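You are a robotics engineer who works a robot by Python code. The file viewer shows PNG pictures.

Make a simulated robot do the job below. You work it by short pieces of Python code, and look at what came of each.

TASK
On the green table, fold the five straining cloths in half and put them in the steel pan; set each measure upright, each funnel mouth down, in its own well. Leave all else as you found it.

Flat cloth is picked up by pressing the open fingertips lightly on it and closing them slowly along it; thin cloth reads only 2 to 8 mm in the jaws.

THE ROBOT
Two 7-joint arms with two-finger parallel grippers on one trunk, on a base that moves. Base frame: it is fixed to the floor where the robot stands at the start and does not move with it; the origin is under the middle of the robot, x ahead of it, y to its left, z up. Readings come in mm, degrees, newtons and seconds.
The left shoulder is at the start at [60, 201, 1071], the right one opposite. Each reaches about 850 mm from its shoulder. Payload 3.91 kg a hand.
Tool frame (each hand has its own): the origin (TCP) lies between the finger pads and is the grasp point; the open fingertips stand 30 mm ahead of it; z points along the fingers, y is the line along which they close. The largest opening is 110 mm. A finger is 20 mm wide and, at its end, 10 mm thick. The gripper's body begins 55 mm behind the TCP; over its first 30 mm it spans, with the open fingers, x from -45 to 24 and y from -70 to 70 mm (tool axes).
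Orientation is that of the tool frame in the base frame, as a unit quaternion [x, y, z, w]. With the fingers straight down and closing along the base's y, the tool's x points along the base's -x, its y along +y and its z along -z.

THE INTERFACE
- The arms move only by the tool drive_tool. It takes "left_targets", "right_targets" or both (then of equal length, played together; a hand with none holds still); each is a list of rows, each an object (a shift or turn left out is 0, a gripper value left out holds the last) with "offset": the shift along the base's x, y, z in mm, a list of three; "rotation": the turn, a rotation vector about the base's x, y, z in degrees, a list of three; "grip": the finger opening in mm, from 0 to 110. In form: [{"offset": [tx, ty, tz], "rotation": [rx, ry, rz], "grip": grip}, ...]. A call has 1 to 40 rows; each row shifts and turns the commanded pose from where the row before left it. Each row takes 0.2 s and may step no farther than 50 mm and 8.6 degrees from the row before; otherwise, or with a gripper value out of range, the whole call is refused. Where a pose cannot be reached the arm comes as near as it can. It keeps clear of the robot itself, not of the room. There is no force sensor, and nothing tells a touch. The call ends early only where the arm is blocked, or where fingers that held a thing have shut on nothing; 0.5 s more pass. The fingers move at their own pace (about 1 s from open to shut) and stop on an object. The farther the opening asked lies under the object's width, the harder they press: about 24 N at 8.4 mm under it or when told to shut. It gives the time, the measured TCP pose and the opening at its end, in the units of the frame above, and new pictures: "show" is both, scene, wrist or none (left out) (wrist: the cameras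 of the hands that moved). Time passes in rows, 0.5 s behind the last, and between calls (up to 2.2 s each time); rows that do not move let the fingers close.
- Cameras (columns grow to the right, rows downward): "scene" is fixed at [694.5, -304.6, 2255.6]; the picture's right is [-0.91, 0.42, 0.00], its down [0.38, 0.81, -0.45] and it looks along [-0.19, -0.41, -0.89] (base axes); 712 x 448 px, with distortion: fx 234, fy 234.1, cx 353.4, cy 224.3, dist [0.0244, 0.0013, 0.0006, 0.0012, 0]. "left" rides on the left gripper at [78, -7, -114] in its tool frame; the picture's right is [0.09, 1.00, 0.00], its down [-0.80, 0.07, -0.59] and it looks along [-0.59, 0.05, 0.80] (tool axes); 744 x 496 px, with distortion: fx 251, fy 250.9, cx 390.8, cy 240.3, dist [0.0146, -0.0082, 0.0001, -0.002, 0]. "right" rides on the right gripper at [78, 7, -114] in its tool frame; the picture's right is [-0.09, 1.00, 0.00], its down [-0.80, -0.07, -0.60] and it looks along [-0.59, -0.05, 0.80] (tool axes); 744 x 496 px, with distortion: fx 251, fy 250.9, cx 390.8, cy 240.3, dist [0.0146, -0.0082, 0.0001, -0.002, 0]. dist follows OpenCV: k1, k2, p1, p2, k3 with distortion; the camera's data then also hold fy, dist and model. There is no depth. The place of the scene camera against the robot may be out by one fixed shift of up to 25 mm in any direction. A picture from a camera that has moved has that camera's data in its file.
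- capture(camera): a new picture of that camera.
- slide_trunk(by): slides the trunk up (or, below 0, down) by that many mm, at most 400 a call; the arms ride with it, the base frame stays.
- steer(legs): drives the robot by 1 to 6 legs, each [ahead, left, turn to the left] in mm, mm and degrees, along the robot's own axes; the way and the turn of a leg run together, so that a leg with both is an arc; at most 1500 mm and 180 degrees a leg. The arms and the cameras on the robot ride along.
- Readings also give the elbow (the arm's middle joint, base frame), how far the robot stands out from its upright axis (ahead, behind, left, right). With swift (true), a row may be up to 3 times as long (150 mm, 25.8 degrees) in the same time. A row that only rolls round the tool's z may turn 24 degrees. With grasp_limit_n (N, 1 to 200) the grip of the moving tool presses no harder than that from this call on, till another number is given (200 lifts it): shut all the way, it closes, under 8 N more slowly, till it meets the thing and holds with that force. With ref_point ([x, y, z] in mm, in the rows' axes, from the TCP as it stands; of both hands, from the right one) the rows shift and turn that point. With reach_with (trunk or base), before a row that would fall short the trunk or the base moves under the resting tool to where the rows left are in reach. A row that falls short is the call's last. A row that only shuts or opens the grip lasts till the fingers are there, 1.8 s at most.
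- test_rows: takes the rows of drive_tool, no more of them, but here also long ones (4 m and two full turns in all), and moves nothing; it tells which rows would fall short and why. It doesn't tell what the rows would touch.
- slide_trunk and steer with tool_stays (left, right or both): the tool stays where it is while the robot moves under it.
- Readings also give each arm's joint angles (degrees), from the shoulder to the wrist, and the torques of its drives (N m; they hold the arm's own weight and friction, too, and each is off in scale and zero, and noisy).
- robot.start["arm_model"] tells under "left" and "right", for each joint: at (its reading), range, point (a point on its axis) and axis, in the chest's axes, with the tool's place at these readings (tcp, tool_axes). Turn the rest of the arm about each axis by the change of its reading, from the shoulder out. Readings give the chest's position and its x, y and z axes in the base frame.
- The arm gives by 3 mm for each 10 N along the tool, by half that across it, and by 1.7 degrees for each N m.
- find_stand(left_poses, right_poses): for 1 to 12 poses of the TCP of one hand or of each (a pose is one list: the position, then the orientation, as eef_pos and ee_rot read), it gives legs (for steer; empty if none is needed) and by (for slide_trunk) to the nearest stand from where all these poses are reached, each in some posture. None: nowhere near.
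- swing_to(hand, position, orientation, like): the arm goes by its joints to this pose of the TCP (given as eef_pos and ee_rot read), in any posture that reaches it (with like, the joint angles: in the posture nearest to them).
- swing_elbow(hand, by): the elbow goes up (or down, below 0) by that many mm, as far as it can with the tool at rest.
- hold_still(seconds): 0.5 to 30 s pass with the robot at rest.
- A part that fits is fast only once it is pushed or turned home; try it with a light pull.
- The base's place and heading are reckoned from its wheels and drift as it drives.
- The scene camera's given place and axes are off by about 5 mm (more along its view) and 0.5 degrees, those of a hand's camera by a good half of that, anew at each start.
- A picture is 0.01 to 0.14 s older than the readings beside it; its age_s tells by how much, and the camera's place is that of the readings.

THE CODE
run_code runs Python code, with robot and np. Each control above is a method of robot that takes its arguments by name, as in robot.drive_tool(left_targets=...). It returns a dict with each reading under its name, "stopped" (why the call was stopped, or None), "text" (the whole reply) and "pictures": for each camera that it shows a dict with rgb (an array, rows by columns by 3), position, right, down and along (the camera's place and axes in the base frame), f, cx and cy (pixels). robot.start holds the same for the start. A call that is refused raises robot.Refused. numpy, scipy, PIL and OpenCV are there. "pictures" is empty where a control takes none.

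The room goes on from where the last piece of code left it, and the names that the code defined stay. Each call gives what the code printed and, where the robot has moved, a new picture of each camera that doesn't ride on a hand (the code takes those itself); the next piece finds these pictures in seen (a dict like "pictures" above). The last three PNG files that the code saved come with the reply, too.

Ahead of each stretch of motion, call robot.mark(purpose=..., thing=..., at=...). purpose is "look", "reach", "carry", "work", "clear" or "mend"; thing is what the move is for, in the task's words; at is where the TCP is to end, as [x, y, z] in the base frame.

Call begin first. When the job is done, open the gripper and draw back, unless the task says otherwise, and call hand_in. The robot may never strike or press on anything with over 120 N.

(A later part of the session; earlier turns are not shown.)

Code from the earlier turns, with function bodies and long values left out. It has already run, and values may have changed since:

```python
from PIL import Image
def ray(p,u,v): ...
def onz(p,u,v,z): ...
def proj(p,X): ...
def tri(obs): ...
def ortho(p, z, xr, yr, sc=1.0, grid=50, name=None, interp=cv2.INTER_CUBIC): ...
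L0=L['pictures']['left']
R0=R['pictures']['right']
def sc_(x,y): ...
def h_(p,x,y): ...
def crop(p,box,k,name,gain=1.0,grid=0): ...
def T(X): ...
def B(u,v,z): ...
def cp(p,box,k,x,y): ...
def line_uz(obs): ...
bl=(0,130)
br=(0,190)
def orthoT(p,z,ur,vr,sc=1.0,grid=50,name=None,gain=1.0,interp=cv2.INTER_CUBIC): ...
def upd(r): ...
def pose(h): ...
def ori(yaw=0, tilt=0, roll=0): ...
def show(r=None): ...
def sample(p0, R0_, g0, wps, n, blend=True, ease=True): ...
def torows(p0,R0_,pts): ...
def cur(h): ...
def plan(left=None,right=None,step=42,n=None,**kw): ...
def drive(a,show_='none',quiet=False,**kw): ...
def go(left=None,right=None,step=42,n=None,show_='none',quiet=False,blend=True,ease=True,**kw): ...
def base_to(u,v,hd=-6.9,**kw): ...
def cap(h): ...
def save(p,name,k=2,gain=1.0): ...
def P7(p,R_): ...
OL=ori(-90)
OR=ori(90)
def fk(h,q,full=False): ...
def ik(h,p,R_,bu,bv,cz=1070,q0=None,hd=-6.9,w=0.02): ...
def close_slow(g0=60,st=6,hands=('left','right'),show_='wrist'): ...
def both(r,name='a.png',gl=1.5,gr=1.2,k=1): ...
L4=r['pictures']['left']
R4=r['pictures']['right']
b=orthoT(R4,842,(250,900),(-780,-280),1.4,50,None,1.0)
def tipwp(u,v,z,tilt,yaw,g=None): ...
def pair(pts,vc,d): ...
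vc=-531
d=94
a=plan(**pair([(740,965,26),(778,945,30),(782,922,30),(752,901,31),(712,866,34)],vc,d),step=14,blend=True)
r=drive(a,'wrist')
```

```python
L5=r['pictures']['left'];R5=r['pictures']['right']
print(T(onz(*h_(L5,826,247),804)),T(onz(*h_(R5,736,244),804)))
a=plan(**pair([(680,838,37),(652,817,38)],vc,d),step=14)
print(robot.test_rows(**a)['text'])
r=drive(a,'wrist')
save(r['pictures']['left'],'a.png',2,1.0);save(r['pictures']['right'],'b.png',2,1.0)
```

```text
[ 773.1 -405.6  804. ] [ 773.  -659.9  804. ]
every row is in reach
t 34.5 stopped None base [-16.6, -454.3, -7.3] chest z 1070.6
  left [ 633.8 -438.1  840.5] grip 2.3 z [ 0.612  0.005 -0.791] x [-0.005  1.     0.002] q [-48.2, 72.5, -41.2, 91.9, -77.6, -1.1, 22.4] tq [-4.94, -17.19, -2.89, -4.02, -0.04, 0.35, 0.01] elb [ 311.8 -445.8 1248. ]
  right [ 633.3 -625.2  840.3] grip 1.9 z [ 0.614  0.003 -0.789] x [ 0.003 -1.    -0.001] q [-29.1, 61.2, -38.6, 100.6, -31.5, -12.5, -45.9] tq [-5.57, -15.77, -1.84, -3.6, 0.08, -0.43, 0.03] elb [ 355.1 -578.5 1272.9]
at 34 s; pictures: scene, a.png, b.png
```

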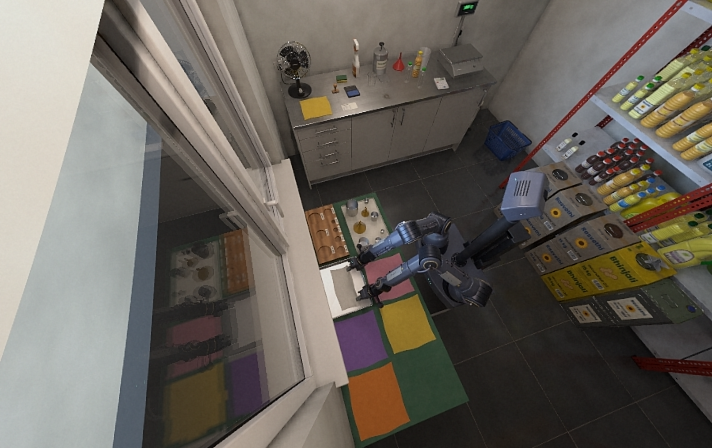

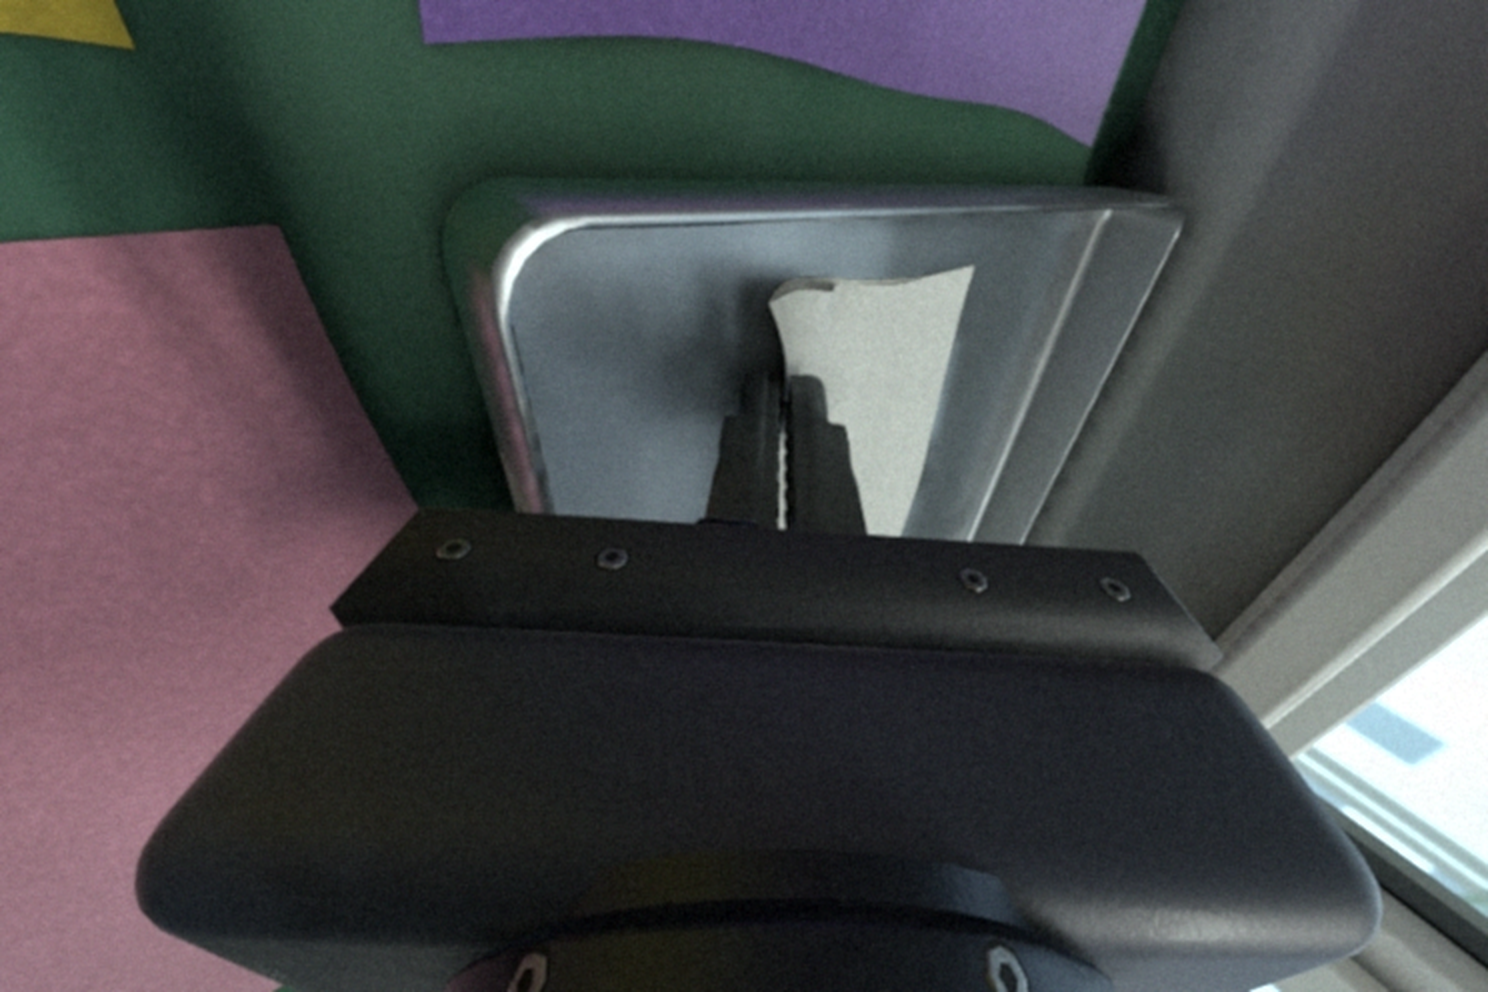

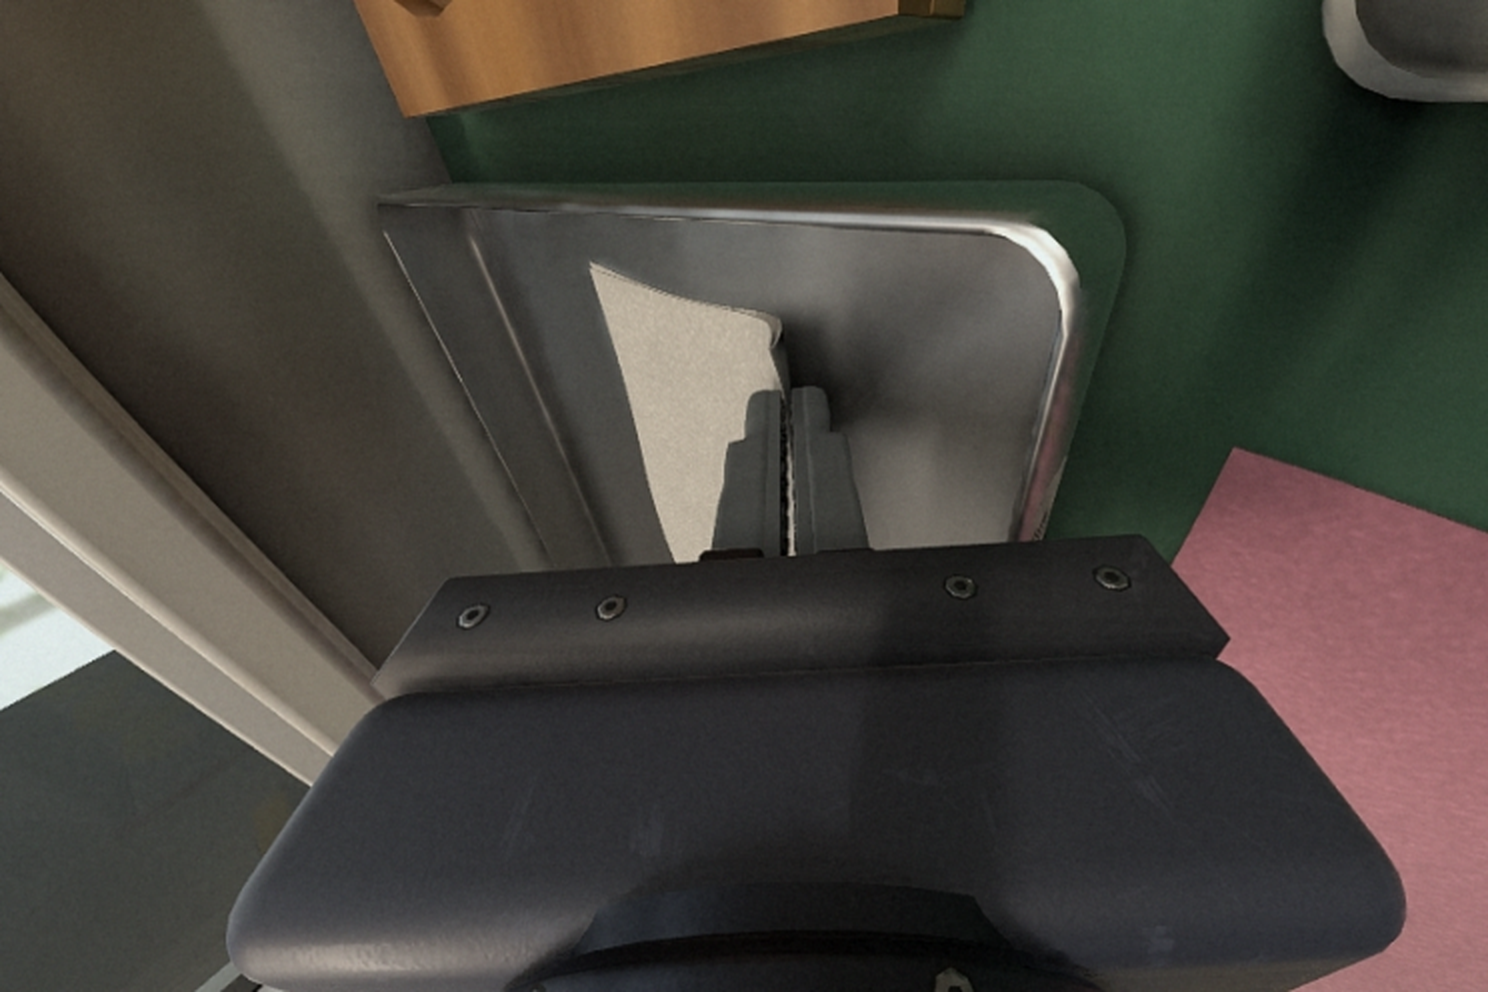

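```python
robot.mark(purpose='clear',thing='white straining cloth',at=list(B(590,-437,930)))
a0={h+'_targets':[{'grip':18.0}] for h in ('left','right')}
a=plan(**pair([(634,834,34,24),(612,880,20,40),(590,905,10,56)],vc,d),step=22)
for k in a:
    for row in a[k]: row['grip']=max(row['grip'],18.0)
    a[k]=a0[k]+a[k]
print(robot.test_rows(**a)['text'])
r=drive(a,'wrist')
save(r['pictures']['left'],'a.png',2,1.0);save(r['pictures']['right'],'b.png',2,1.0)
```

```text
every row is in reach
t 37.7 stopped None base [-16.6, -454.3, -7.3] chest z 1070.6
  left [ 584.3 -438.2  934.9] grip 56.2 z [ 0.173  0.004 -0.985] x [-0.004  1.     0.003] q [-16.1, 51.3, 11.7, 82.5, -41.0, 53.1, -40.9] tq [-5.89, -16.52, 2.81, -4.97, -0.12, -0.21, 0.07] elb [ 351.6 -250.6 1295. ]
  right [ 584.4 -624.9  934.1] grip 57.0 z [ 0.178  0.005 -0.984] x [ 0.002 -1.    -0.005] q [-8.4, 40.3, -2.3, 91.1, -28.2, 43.7, -65.7] tq [-5.47, -15.68, 1.78, -4.84, -0.06, -0.17, 0.07] elb [ 312.2 -715.7 1324. ]
at 38 s; pictures: scene, a.png, b.png
```

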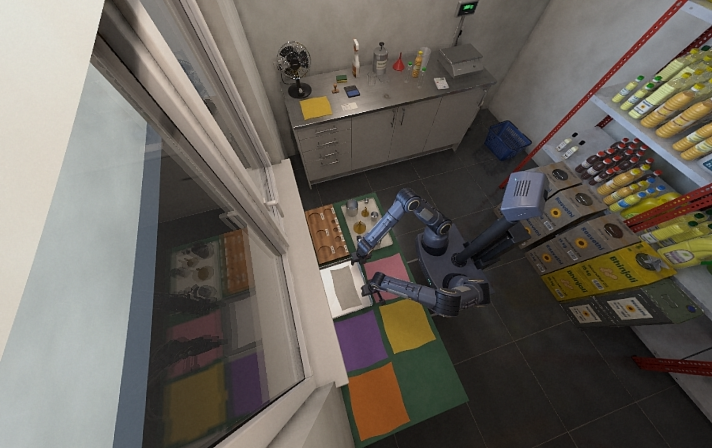

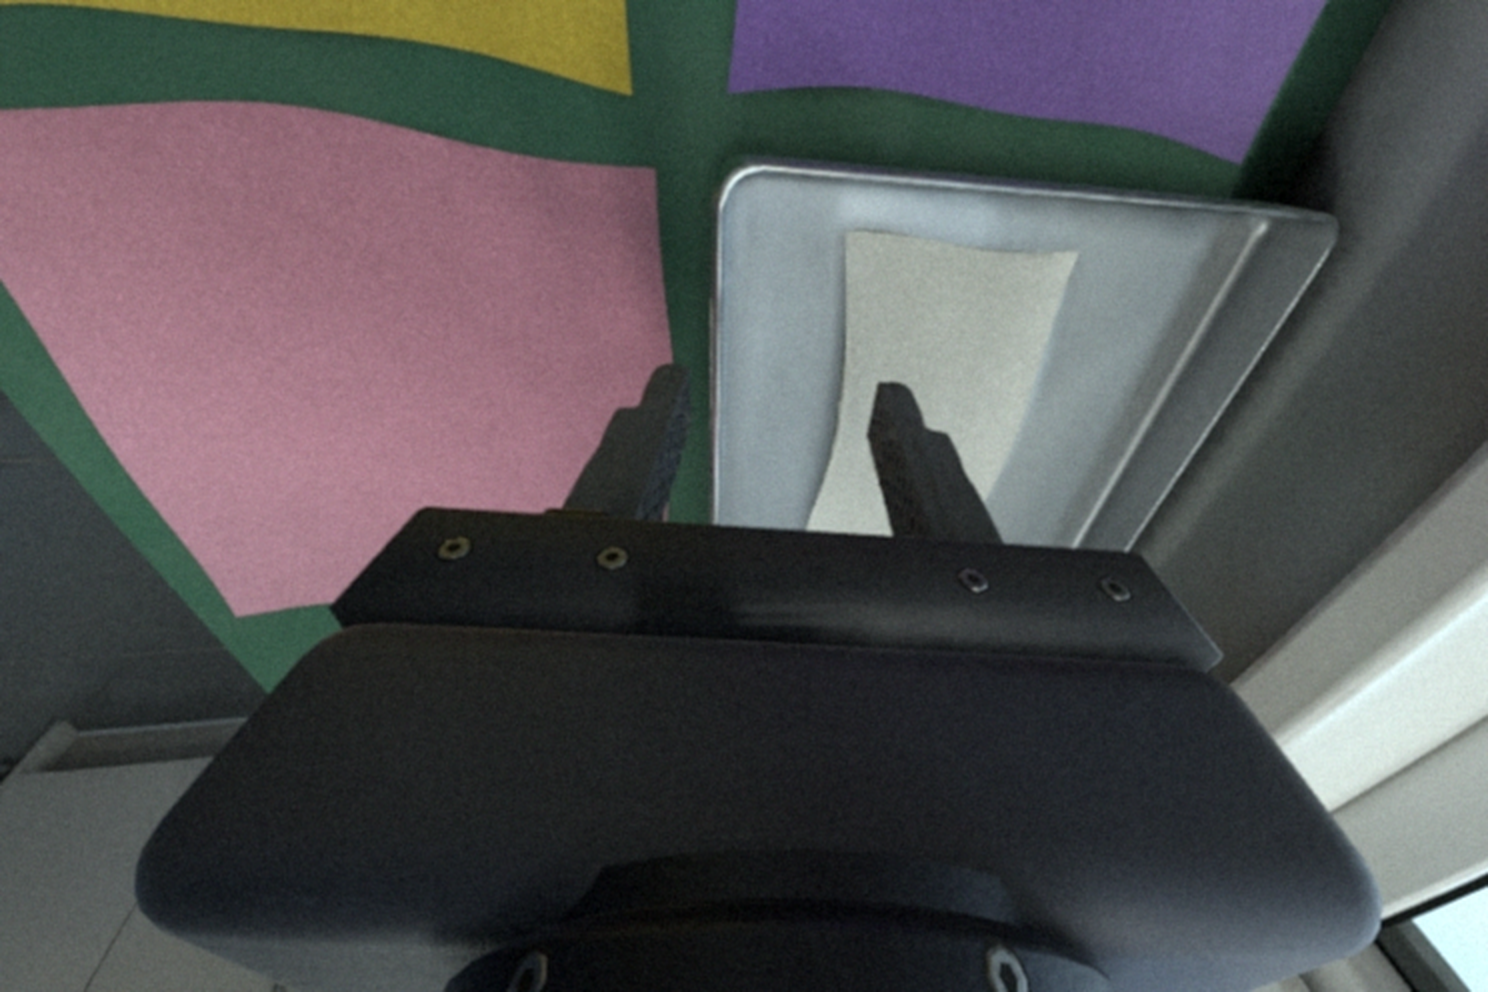

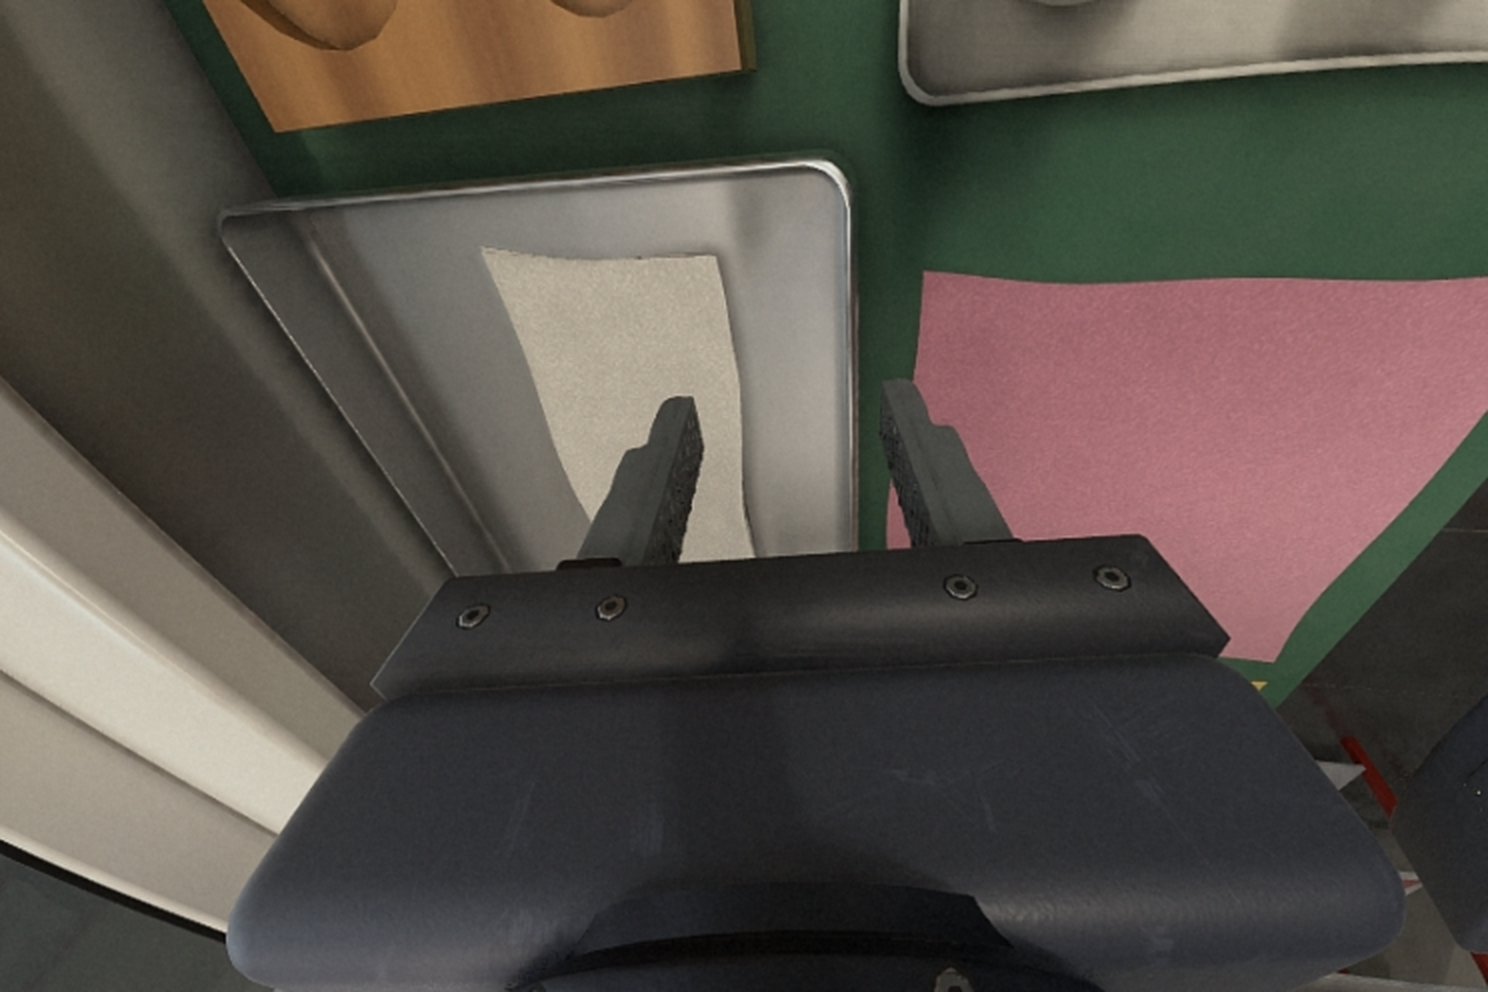

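```python
L6=r['pictures']['left'];R6=r['pictures']['right']
def top2(r,z,ur,vr,sc=1.5,name='a.png',gl=1.3,gr=1.2):
    a=orthoT(r['pictures']['left'],z,ur,vr,sc,50,None,gl);b=orthoT(r['pictures']['right'],z,ur,vr,sc,50,None,gr)
    Image.fromarray(np.hstack([a,b])).save(name)
top2(r,802,(260,900),(-740,-300),1.7)
print([T(onz(*h_(L6,x,y),801.5)) for x,y in [(655,169),(234,617)]],[T(onz(*h_(R6,x,y),801.5)) for x,y in [(924,270),(1275,661)]])
print([T(onz(*h_(L6,x,y),805)) for x,y in [(846,232),(1078,251)]],[T(onz(*h_(R6,x,y),805)) for x,y in [(717,256),(481,247)]])
```

```text
[array([ 550.9, -384.8,  801.5]), array([ 294.5, -632.9,  801.5])] [array([ 542.2, -639.7,  801.5]), array([ 300.2, -385.4,  801.5])]
[array([ 634. , -402.4,  805. ]), array([ 756.4, -404. ,  805. ])] [array([ 635.9, -650.6,  805. ]), array([ 756.6, -660. ,  805. ])]
at 38 s; pictures: a.png
```

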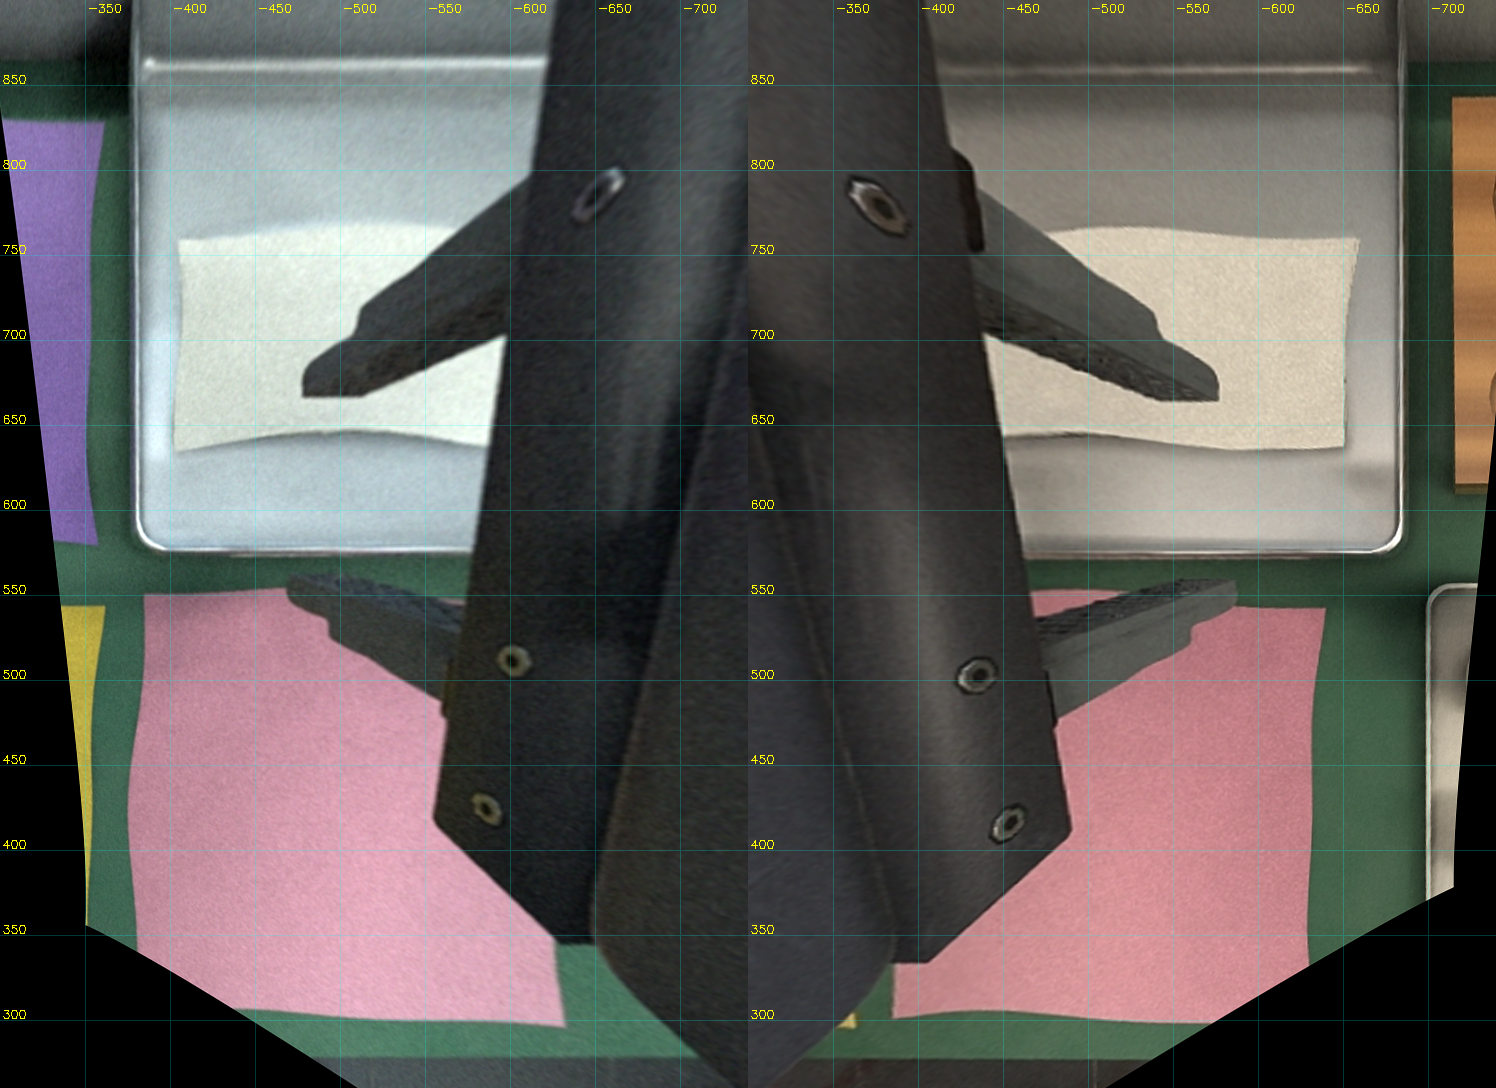

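```python
def press(name,ul,vl,ur,vr,via=None,zc=828.6):
    robot.mark(purpose='reach',thing=name+' straining cloth',at=list(B(ul,vl,831)))
    wl=(via[0] if via else [])+[(B(ul,vl,880),OL,60),(B(ul,vl,840),OL,60)]
    wr=(via[1] if via else [])+[(B(ur,vr,880),OR,60),(B(ur,vr,840),OR,60)]
    a=plan(left=wl,right=wr,step=36)
    for k in a:
        for row in a[k][-4:]: row['grip']=60.0
        dz=zc-840
        a[k]+=[{'offset':[0,0,dz*0.55]},{'offset':[0,0,dz*0.27]},{'offset':[0,0,dz*0.18]}]
    t=robot.test_rows(**a)['text']; print(t)
    if 'every row' not in t: return None
    return drive(a,'wrist')
def close_smooth(g0=60,st=4,hands=('left','right'),show_='wrist'):
    gs=list(np.arange(g0-st,11.9,-st))
    rows=[{'grip':float(g),'offset':[0,0,-0.01]} for g in gs]+[{'grip':0.0},{}]
    return drive({h+'_targets':rows for h in hands},show_)
r=press('pink',426.5,-417,420,-603,via=([(B(480,-422,925),ori(-90,3),60)],[(B(476,-608,925),ori(90,3),60)]))
top2(r,801.5,(260,600),(-700,-320),2.0)
```

```text
every row is in reach
t 40.1 stopped None base [-16.6, -454.3, -7.3] chest z 1071.0
  left [ 426.  -418.   831.2] grip 58.9 z [ 0.004  0.002 -1.   ] x [-0.002  1.     0.002] q [-18.8, 51.7, 5.7, 111.6, -45.6, 33.3, -24.8] tq [-3.82, -10.77, 1.95, -1.7, 0.14, 0.04, 0.03] elb [ 349.1 -263.  1297. ]
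  right [ 419.  -602.5  831.3] grip 60.0 z [ 0.001  0.001 -1.   ] x [ 0.    -1.    -0.001] q [-14.6, 43.5, -9.0, 119.6, -35.3, 24.0, -49.1] tq [-3.53, -9.77, 0.56, -2.32, -0.03, -0.31, 0.07] elb [ 320.8 -686.4 1322. ]
at 40 s; pictures: scene, a.png
```

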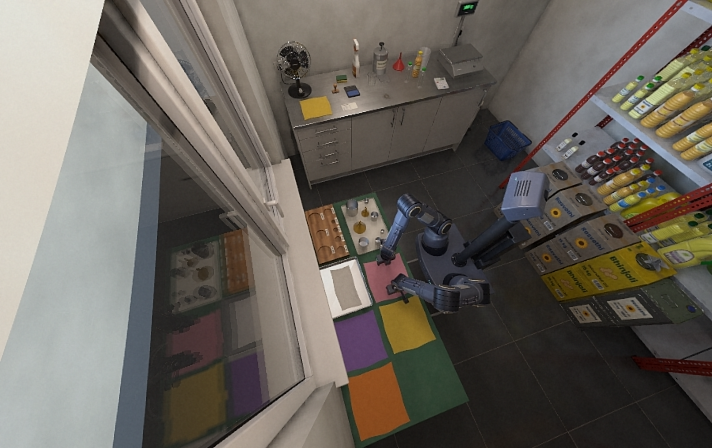

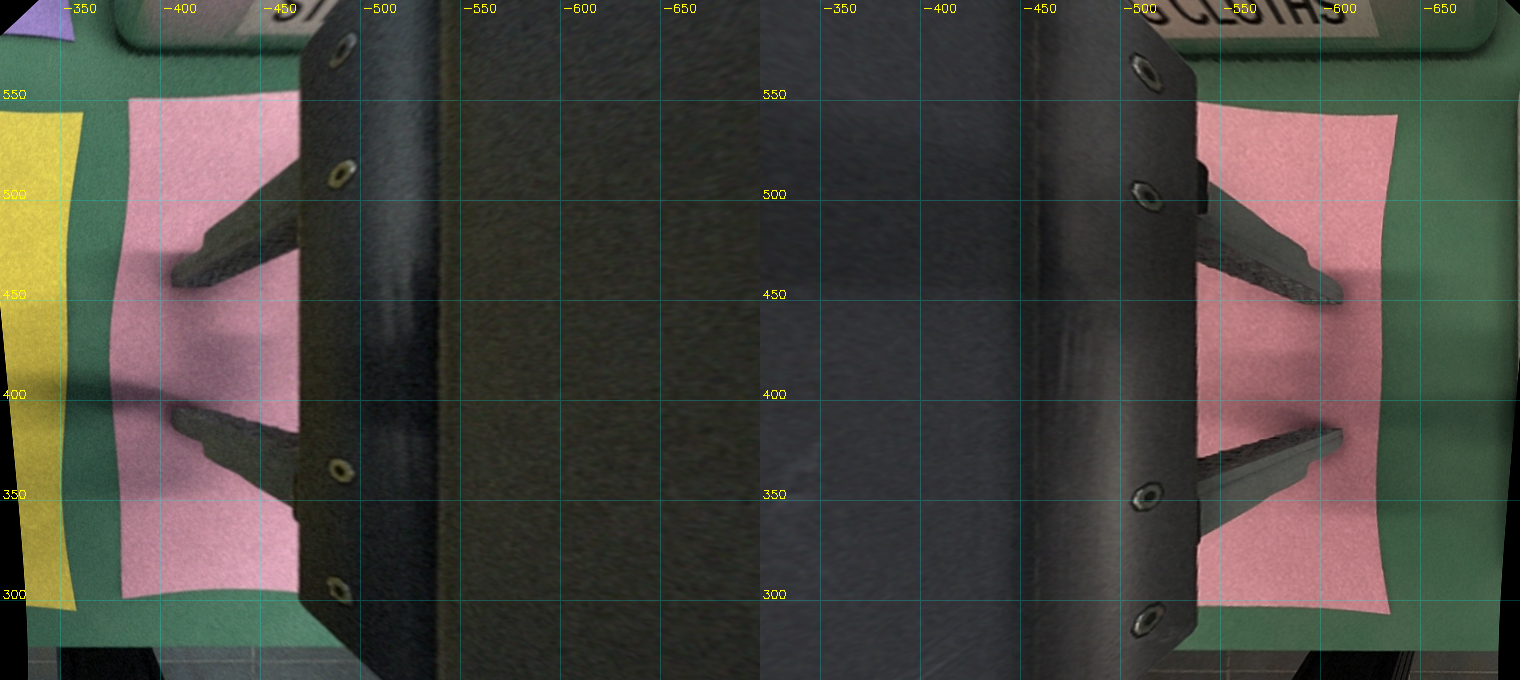

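```python
r=close_smooth()
top2(r,801.5,(260,600),(-700,-320),2.0)
```

```text
t 47.9 stopped None base [-16.6, -454.3, -7.3] chest z 1070.6
  left [ 424.  -418.2  831.2] grip 1.9 z [-0.     0.006 -1.   ] x [-0.004  1.     0.006] q [-18.8, 51.7, 5.8, 111.5, -45.4, 33.7, -24.8] tq [-3.43, -11.85, 0.32, -3.86, -0.6, -0.56, 0.05] elb [ 349.2 -264.  1297. ]
  right [ 417.9 -602.8  831.3] grip 1.9 z [-0.003  0.003 -1.   ] x [ 0.    -1.    -0.003] q [-14.2, 43.5, -8.5, 119.5, -35.1, 24.4, -49.5] tq [-3.33, -11.38, -0.03, -3.39, -0.36, -0.56, 0.01] elb [ 321.  -688.4 1321. ]
at 48 s; pictures: scene, a.png
```

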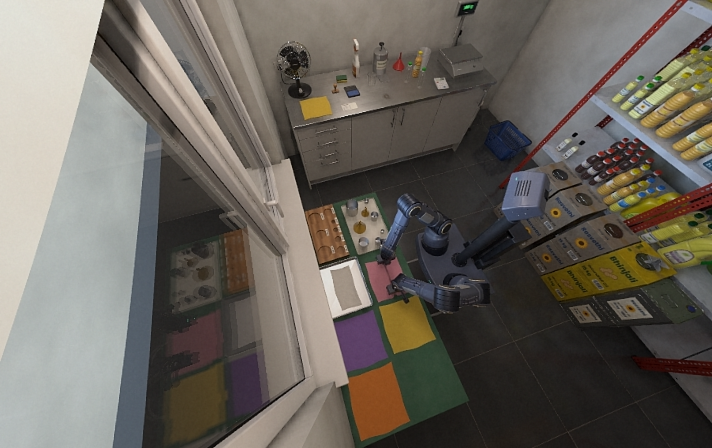

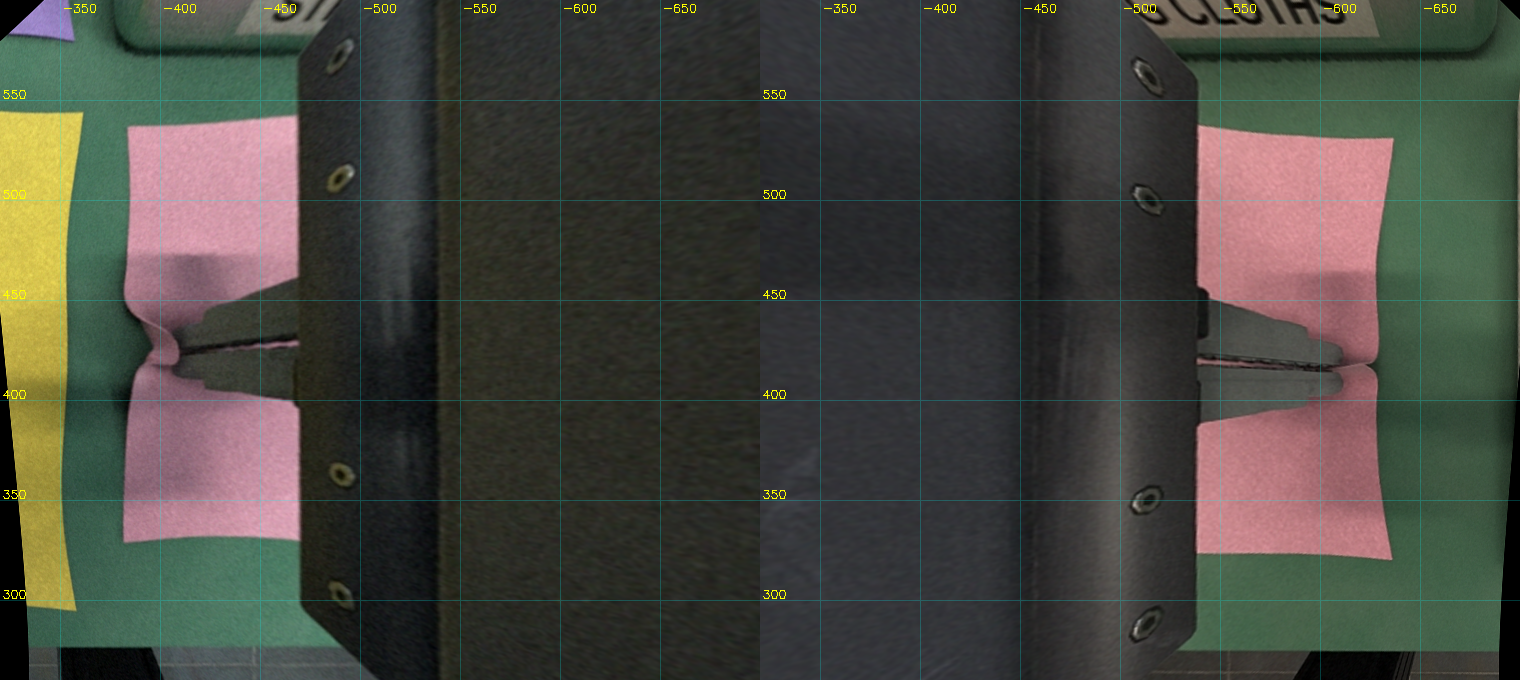

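```python
robot.mark(purpose='mend',thing='pink straining cloth: centre the pinch',at=list(B(434,-417,831)))
rows=[{'grip':14.0},{'grip':24.0,'offset':[0,0,0.01]},{'grip':34.0,'offset':[0,0,0.01]},{}]
r=drive({'left_targets':rows,'right_targets':rows},'wrist')
top2(r,801.5,(260,600),(-700,-320),2.0)
```

```text
t 49.7 stopped None base [-16.5, -454.3, -7.3] chest z 1070.6
  left [ 427.9 -418.3  831.1] grip 33.1 z [ 0.004  0.002 -1.   ] x [-0.     1.     0.002] q [-18.6, 51.7, 5.8, 111.3, -45.5, 33.6, -25.2] tq [-4.19, -10.65, 1.71, -0.01, 0.36, 0.32, 0.06] elb [ 350.1 -262.8 1297. ]
  right [ 422.2 -602.1  831.4] grip 33.4 z [ 0.008  0.001 -1.   ] x [ 0.004 -1.    -0.   ] q [-15.0, 43.5, -9.2, 119.4, -35.7, 23.9, -48.9] tq [-3.44, -9.25, 0.57, 1.05, 0.31, 0.58, 0.09] elb [ 320.7 -685.4 1322. ]
at 50 s; pictures: scene, a.png
```

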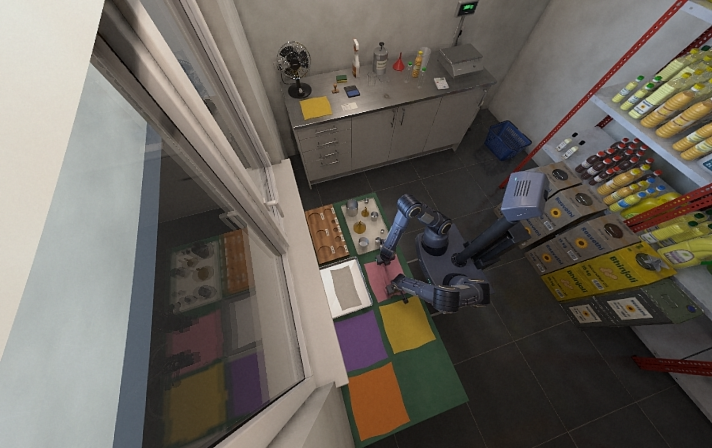

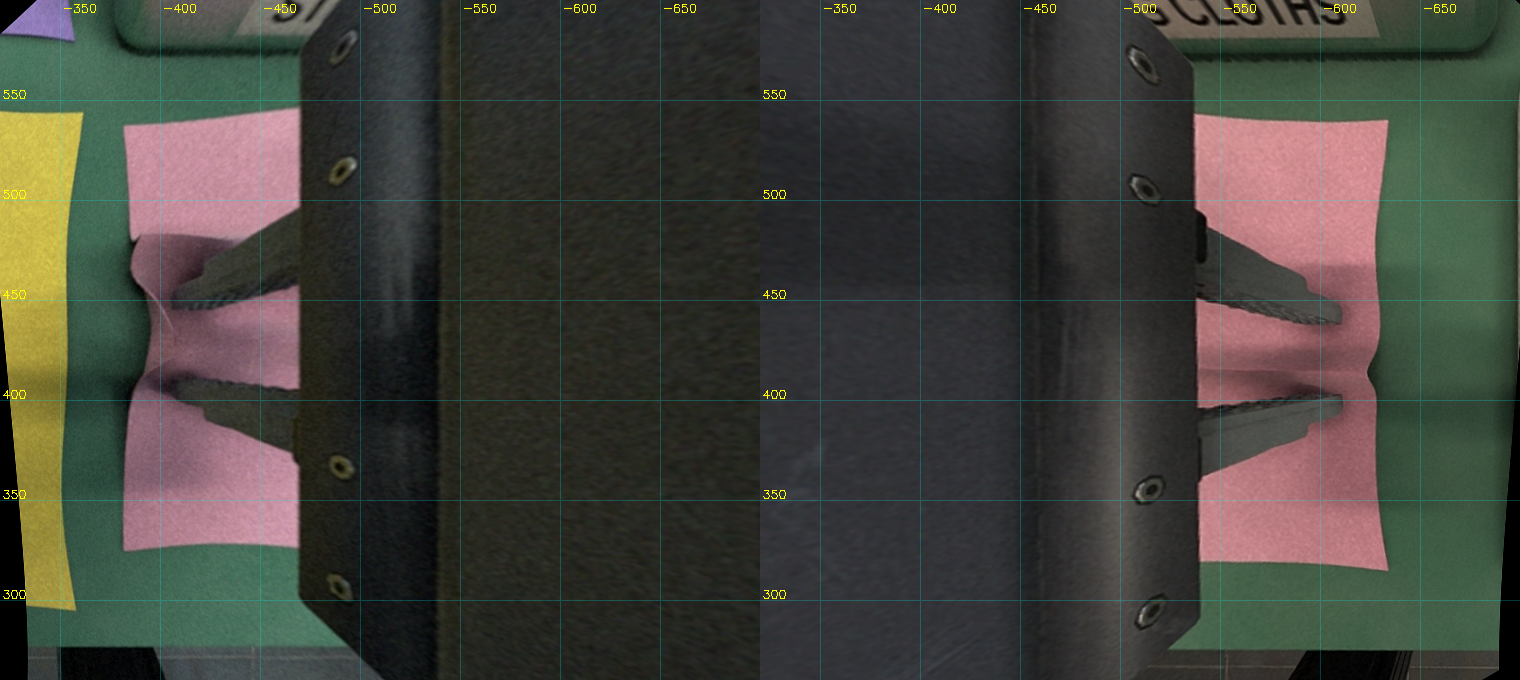

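```python
crop(r['pictures']['left'],(170,100,620,280),3,'a.png',1.5);crop(r['pictures']['right'],(170,110,620,290),3,'b.png',1.3);
```

```text
at 50 s; pictures: a.png, b.png
```

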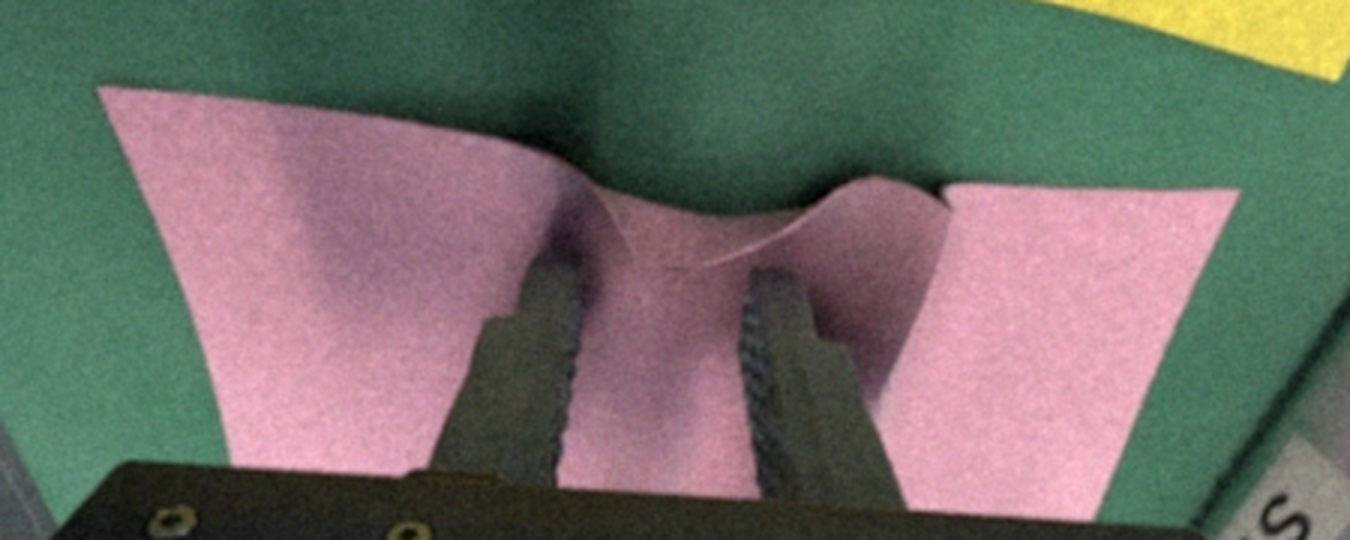

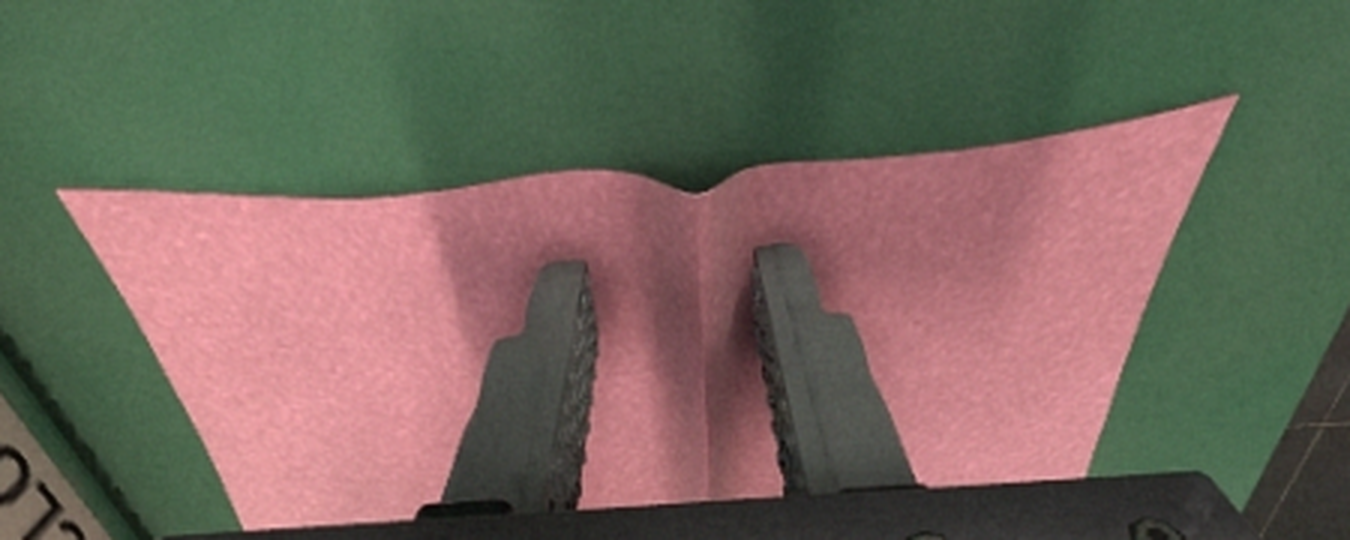

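```python
r=go(left=[(B(427,-417,840),OL),(B(432,-419,856),OL)],right=[(B(420,-603,840),OR),(B(428,-602,856),OR)],n=3,show_='wrist',blend=False)
top2(r,801.5,(260,600),(-700,-320),2.0,'c.png')
crop(r['pictures']['left'],(170,100,620,280),3,'a.png',1.5);crop(r['pictures']['right'],(170,110,620,290),3,'b.png',1.3);
```

```text
t 50.9 stopped None base [-16.7, -454.3, -7.3] chest z 1070.5
  left [ 431.4 -419.2  856.4] grip 33.8 z [ 0.001  0.001 -1.   ] x [-0.002  1.     0.001] q [-17.9, 48.3, 8.3, 110.8, -42.8, 37.9, -27.7] tq [-4.71, -13.12, 2.42, -3.03, 0.01, -0.06, 0.08] elb [ 338.5 -250.1 1309. ]
  right [ 426.9 -602.2  856. ] grip 34.2 z [ 0.003  0.    -1.   ] x [ 0.002 -1.    -0.   ] q [-14.2, 39.5, -6.6, 118.6, -33.6, 29.2, -51.1] tq [-4.46, -11.53, 0.9, -2.57, -0.04, -0.06, 0.08] elb [ 304.  -697.5 1334. ]
at 51 s; pictures: scene, c.png, a.png, b.png
```

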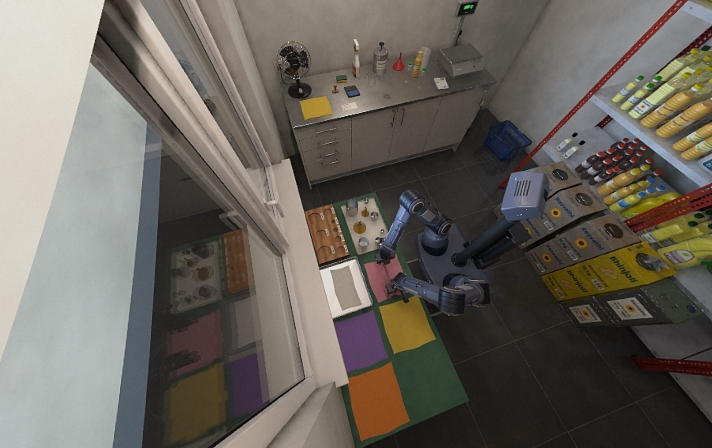

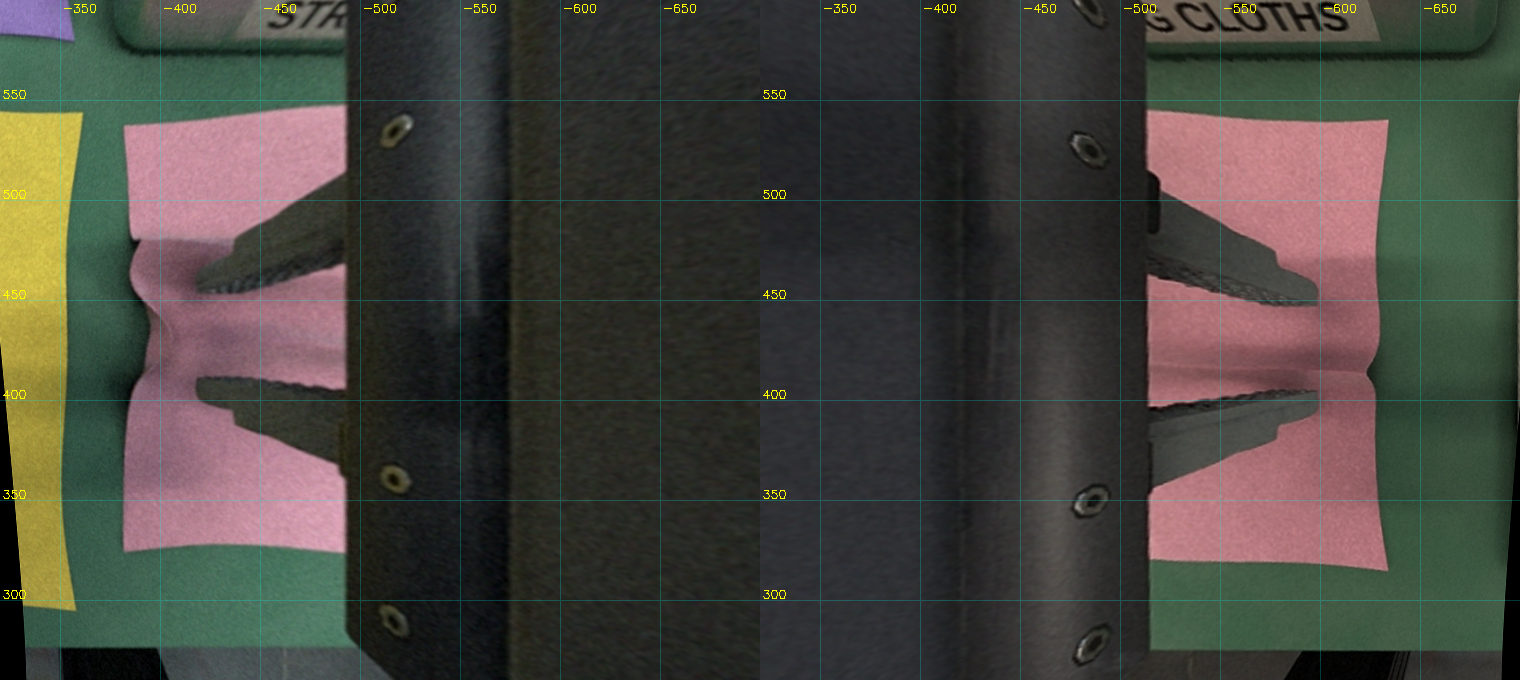

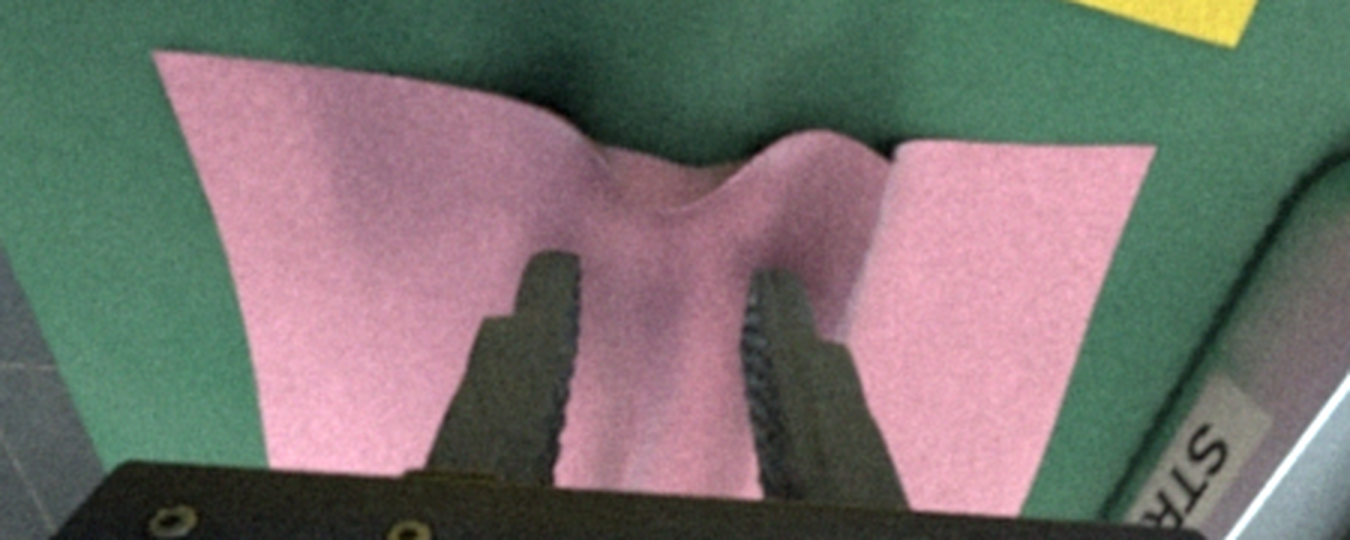

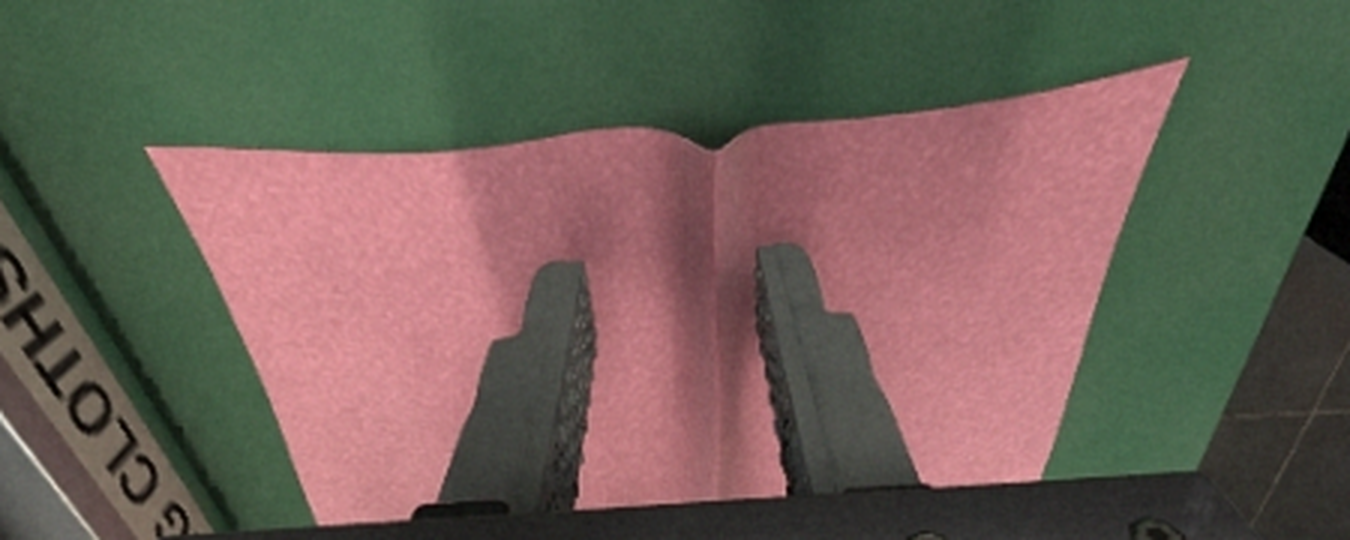

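```python
a=plan(left=[(B(438.5,-420,845),OL,40)],right=[(B(431.5,-602.5,845),OR,40)],n=2)
for k in a:
    for row in a[k]: row['grip']=40.0
    a[k]+=[{'offset':[0,0,-7]},{'offset':[0,0,-5]},{'offset':[0,0,-3]},{'offset':[0,0,-1.6]}]
r=drive(a,'wrist')
top2(r,801.5,(260,600),(-700,-320),2.0,'c.png')
```

```text
t 52.7 stopped None base [-16.6, -454.3, -7.3] chest z 1070.7
  left [ 437.7 -420.9  831.1] grip 39.5 z [ 0.003  0.003 -1.   ] x [-0.     1.     0.003] q [-18.0, 52.6, 6.4, 108.9, -44.7, 35.1, -26.8] tq [-4.02, -11.55, 1.44, -2.42, -0.06, -0.23, 0.06] elb [ 354.1 -262.4 1292. ]
  right [ 429.8 -602.3  831.4] grip 39.5 z [-0.002  0.004 -1.   ] x [ 0.    -1.    -0.004] q [-13.3, 44.0, -7.7, 117.3, -34.7, 25.8, -50.4] tq [-4.14, -11.35, 0.33, -2.41, -0.25, -0.69, 0.05] elb [ 324.2 -690.  1318. ]
at 53 s; pictures: scene, c.png
```

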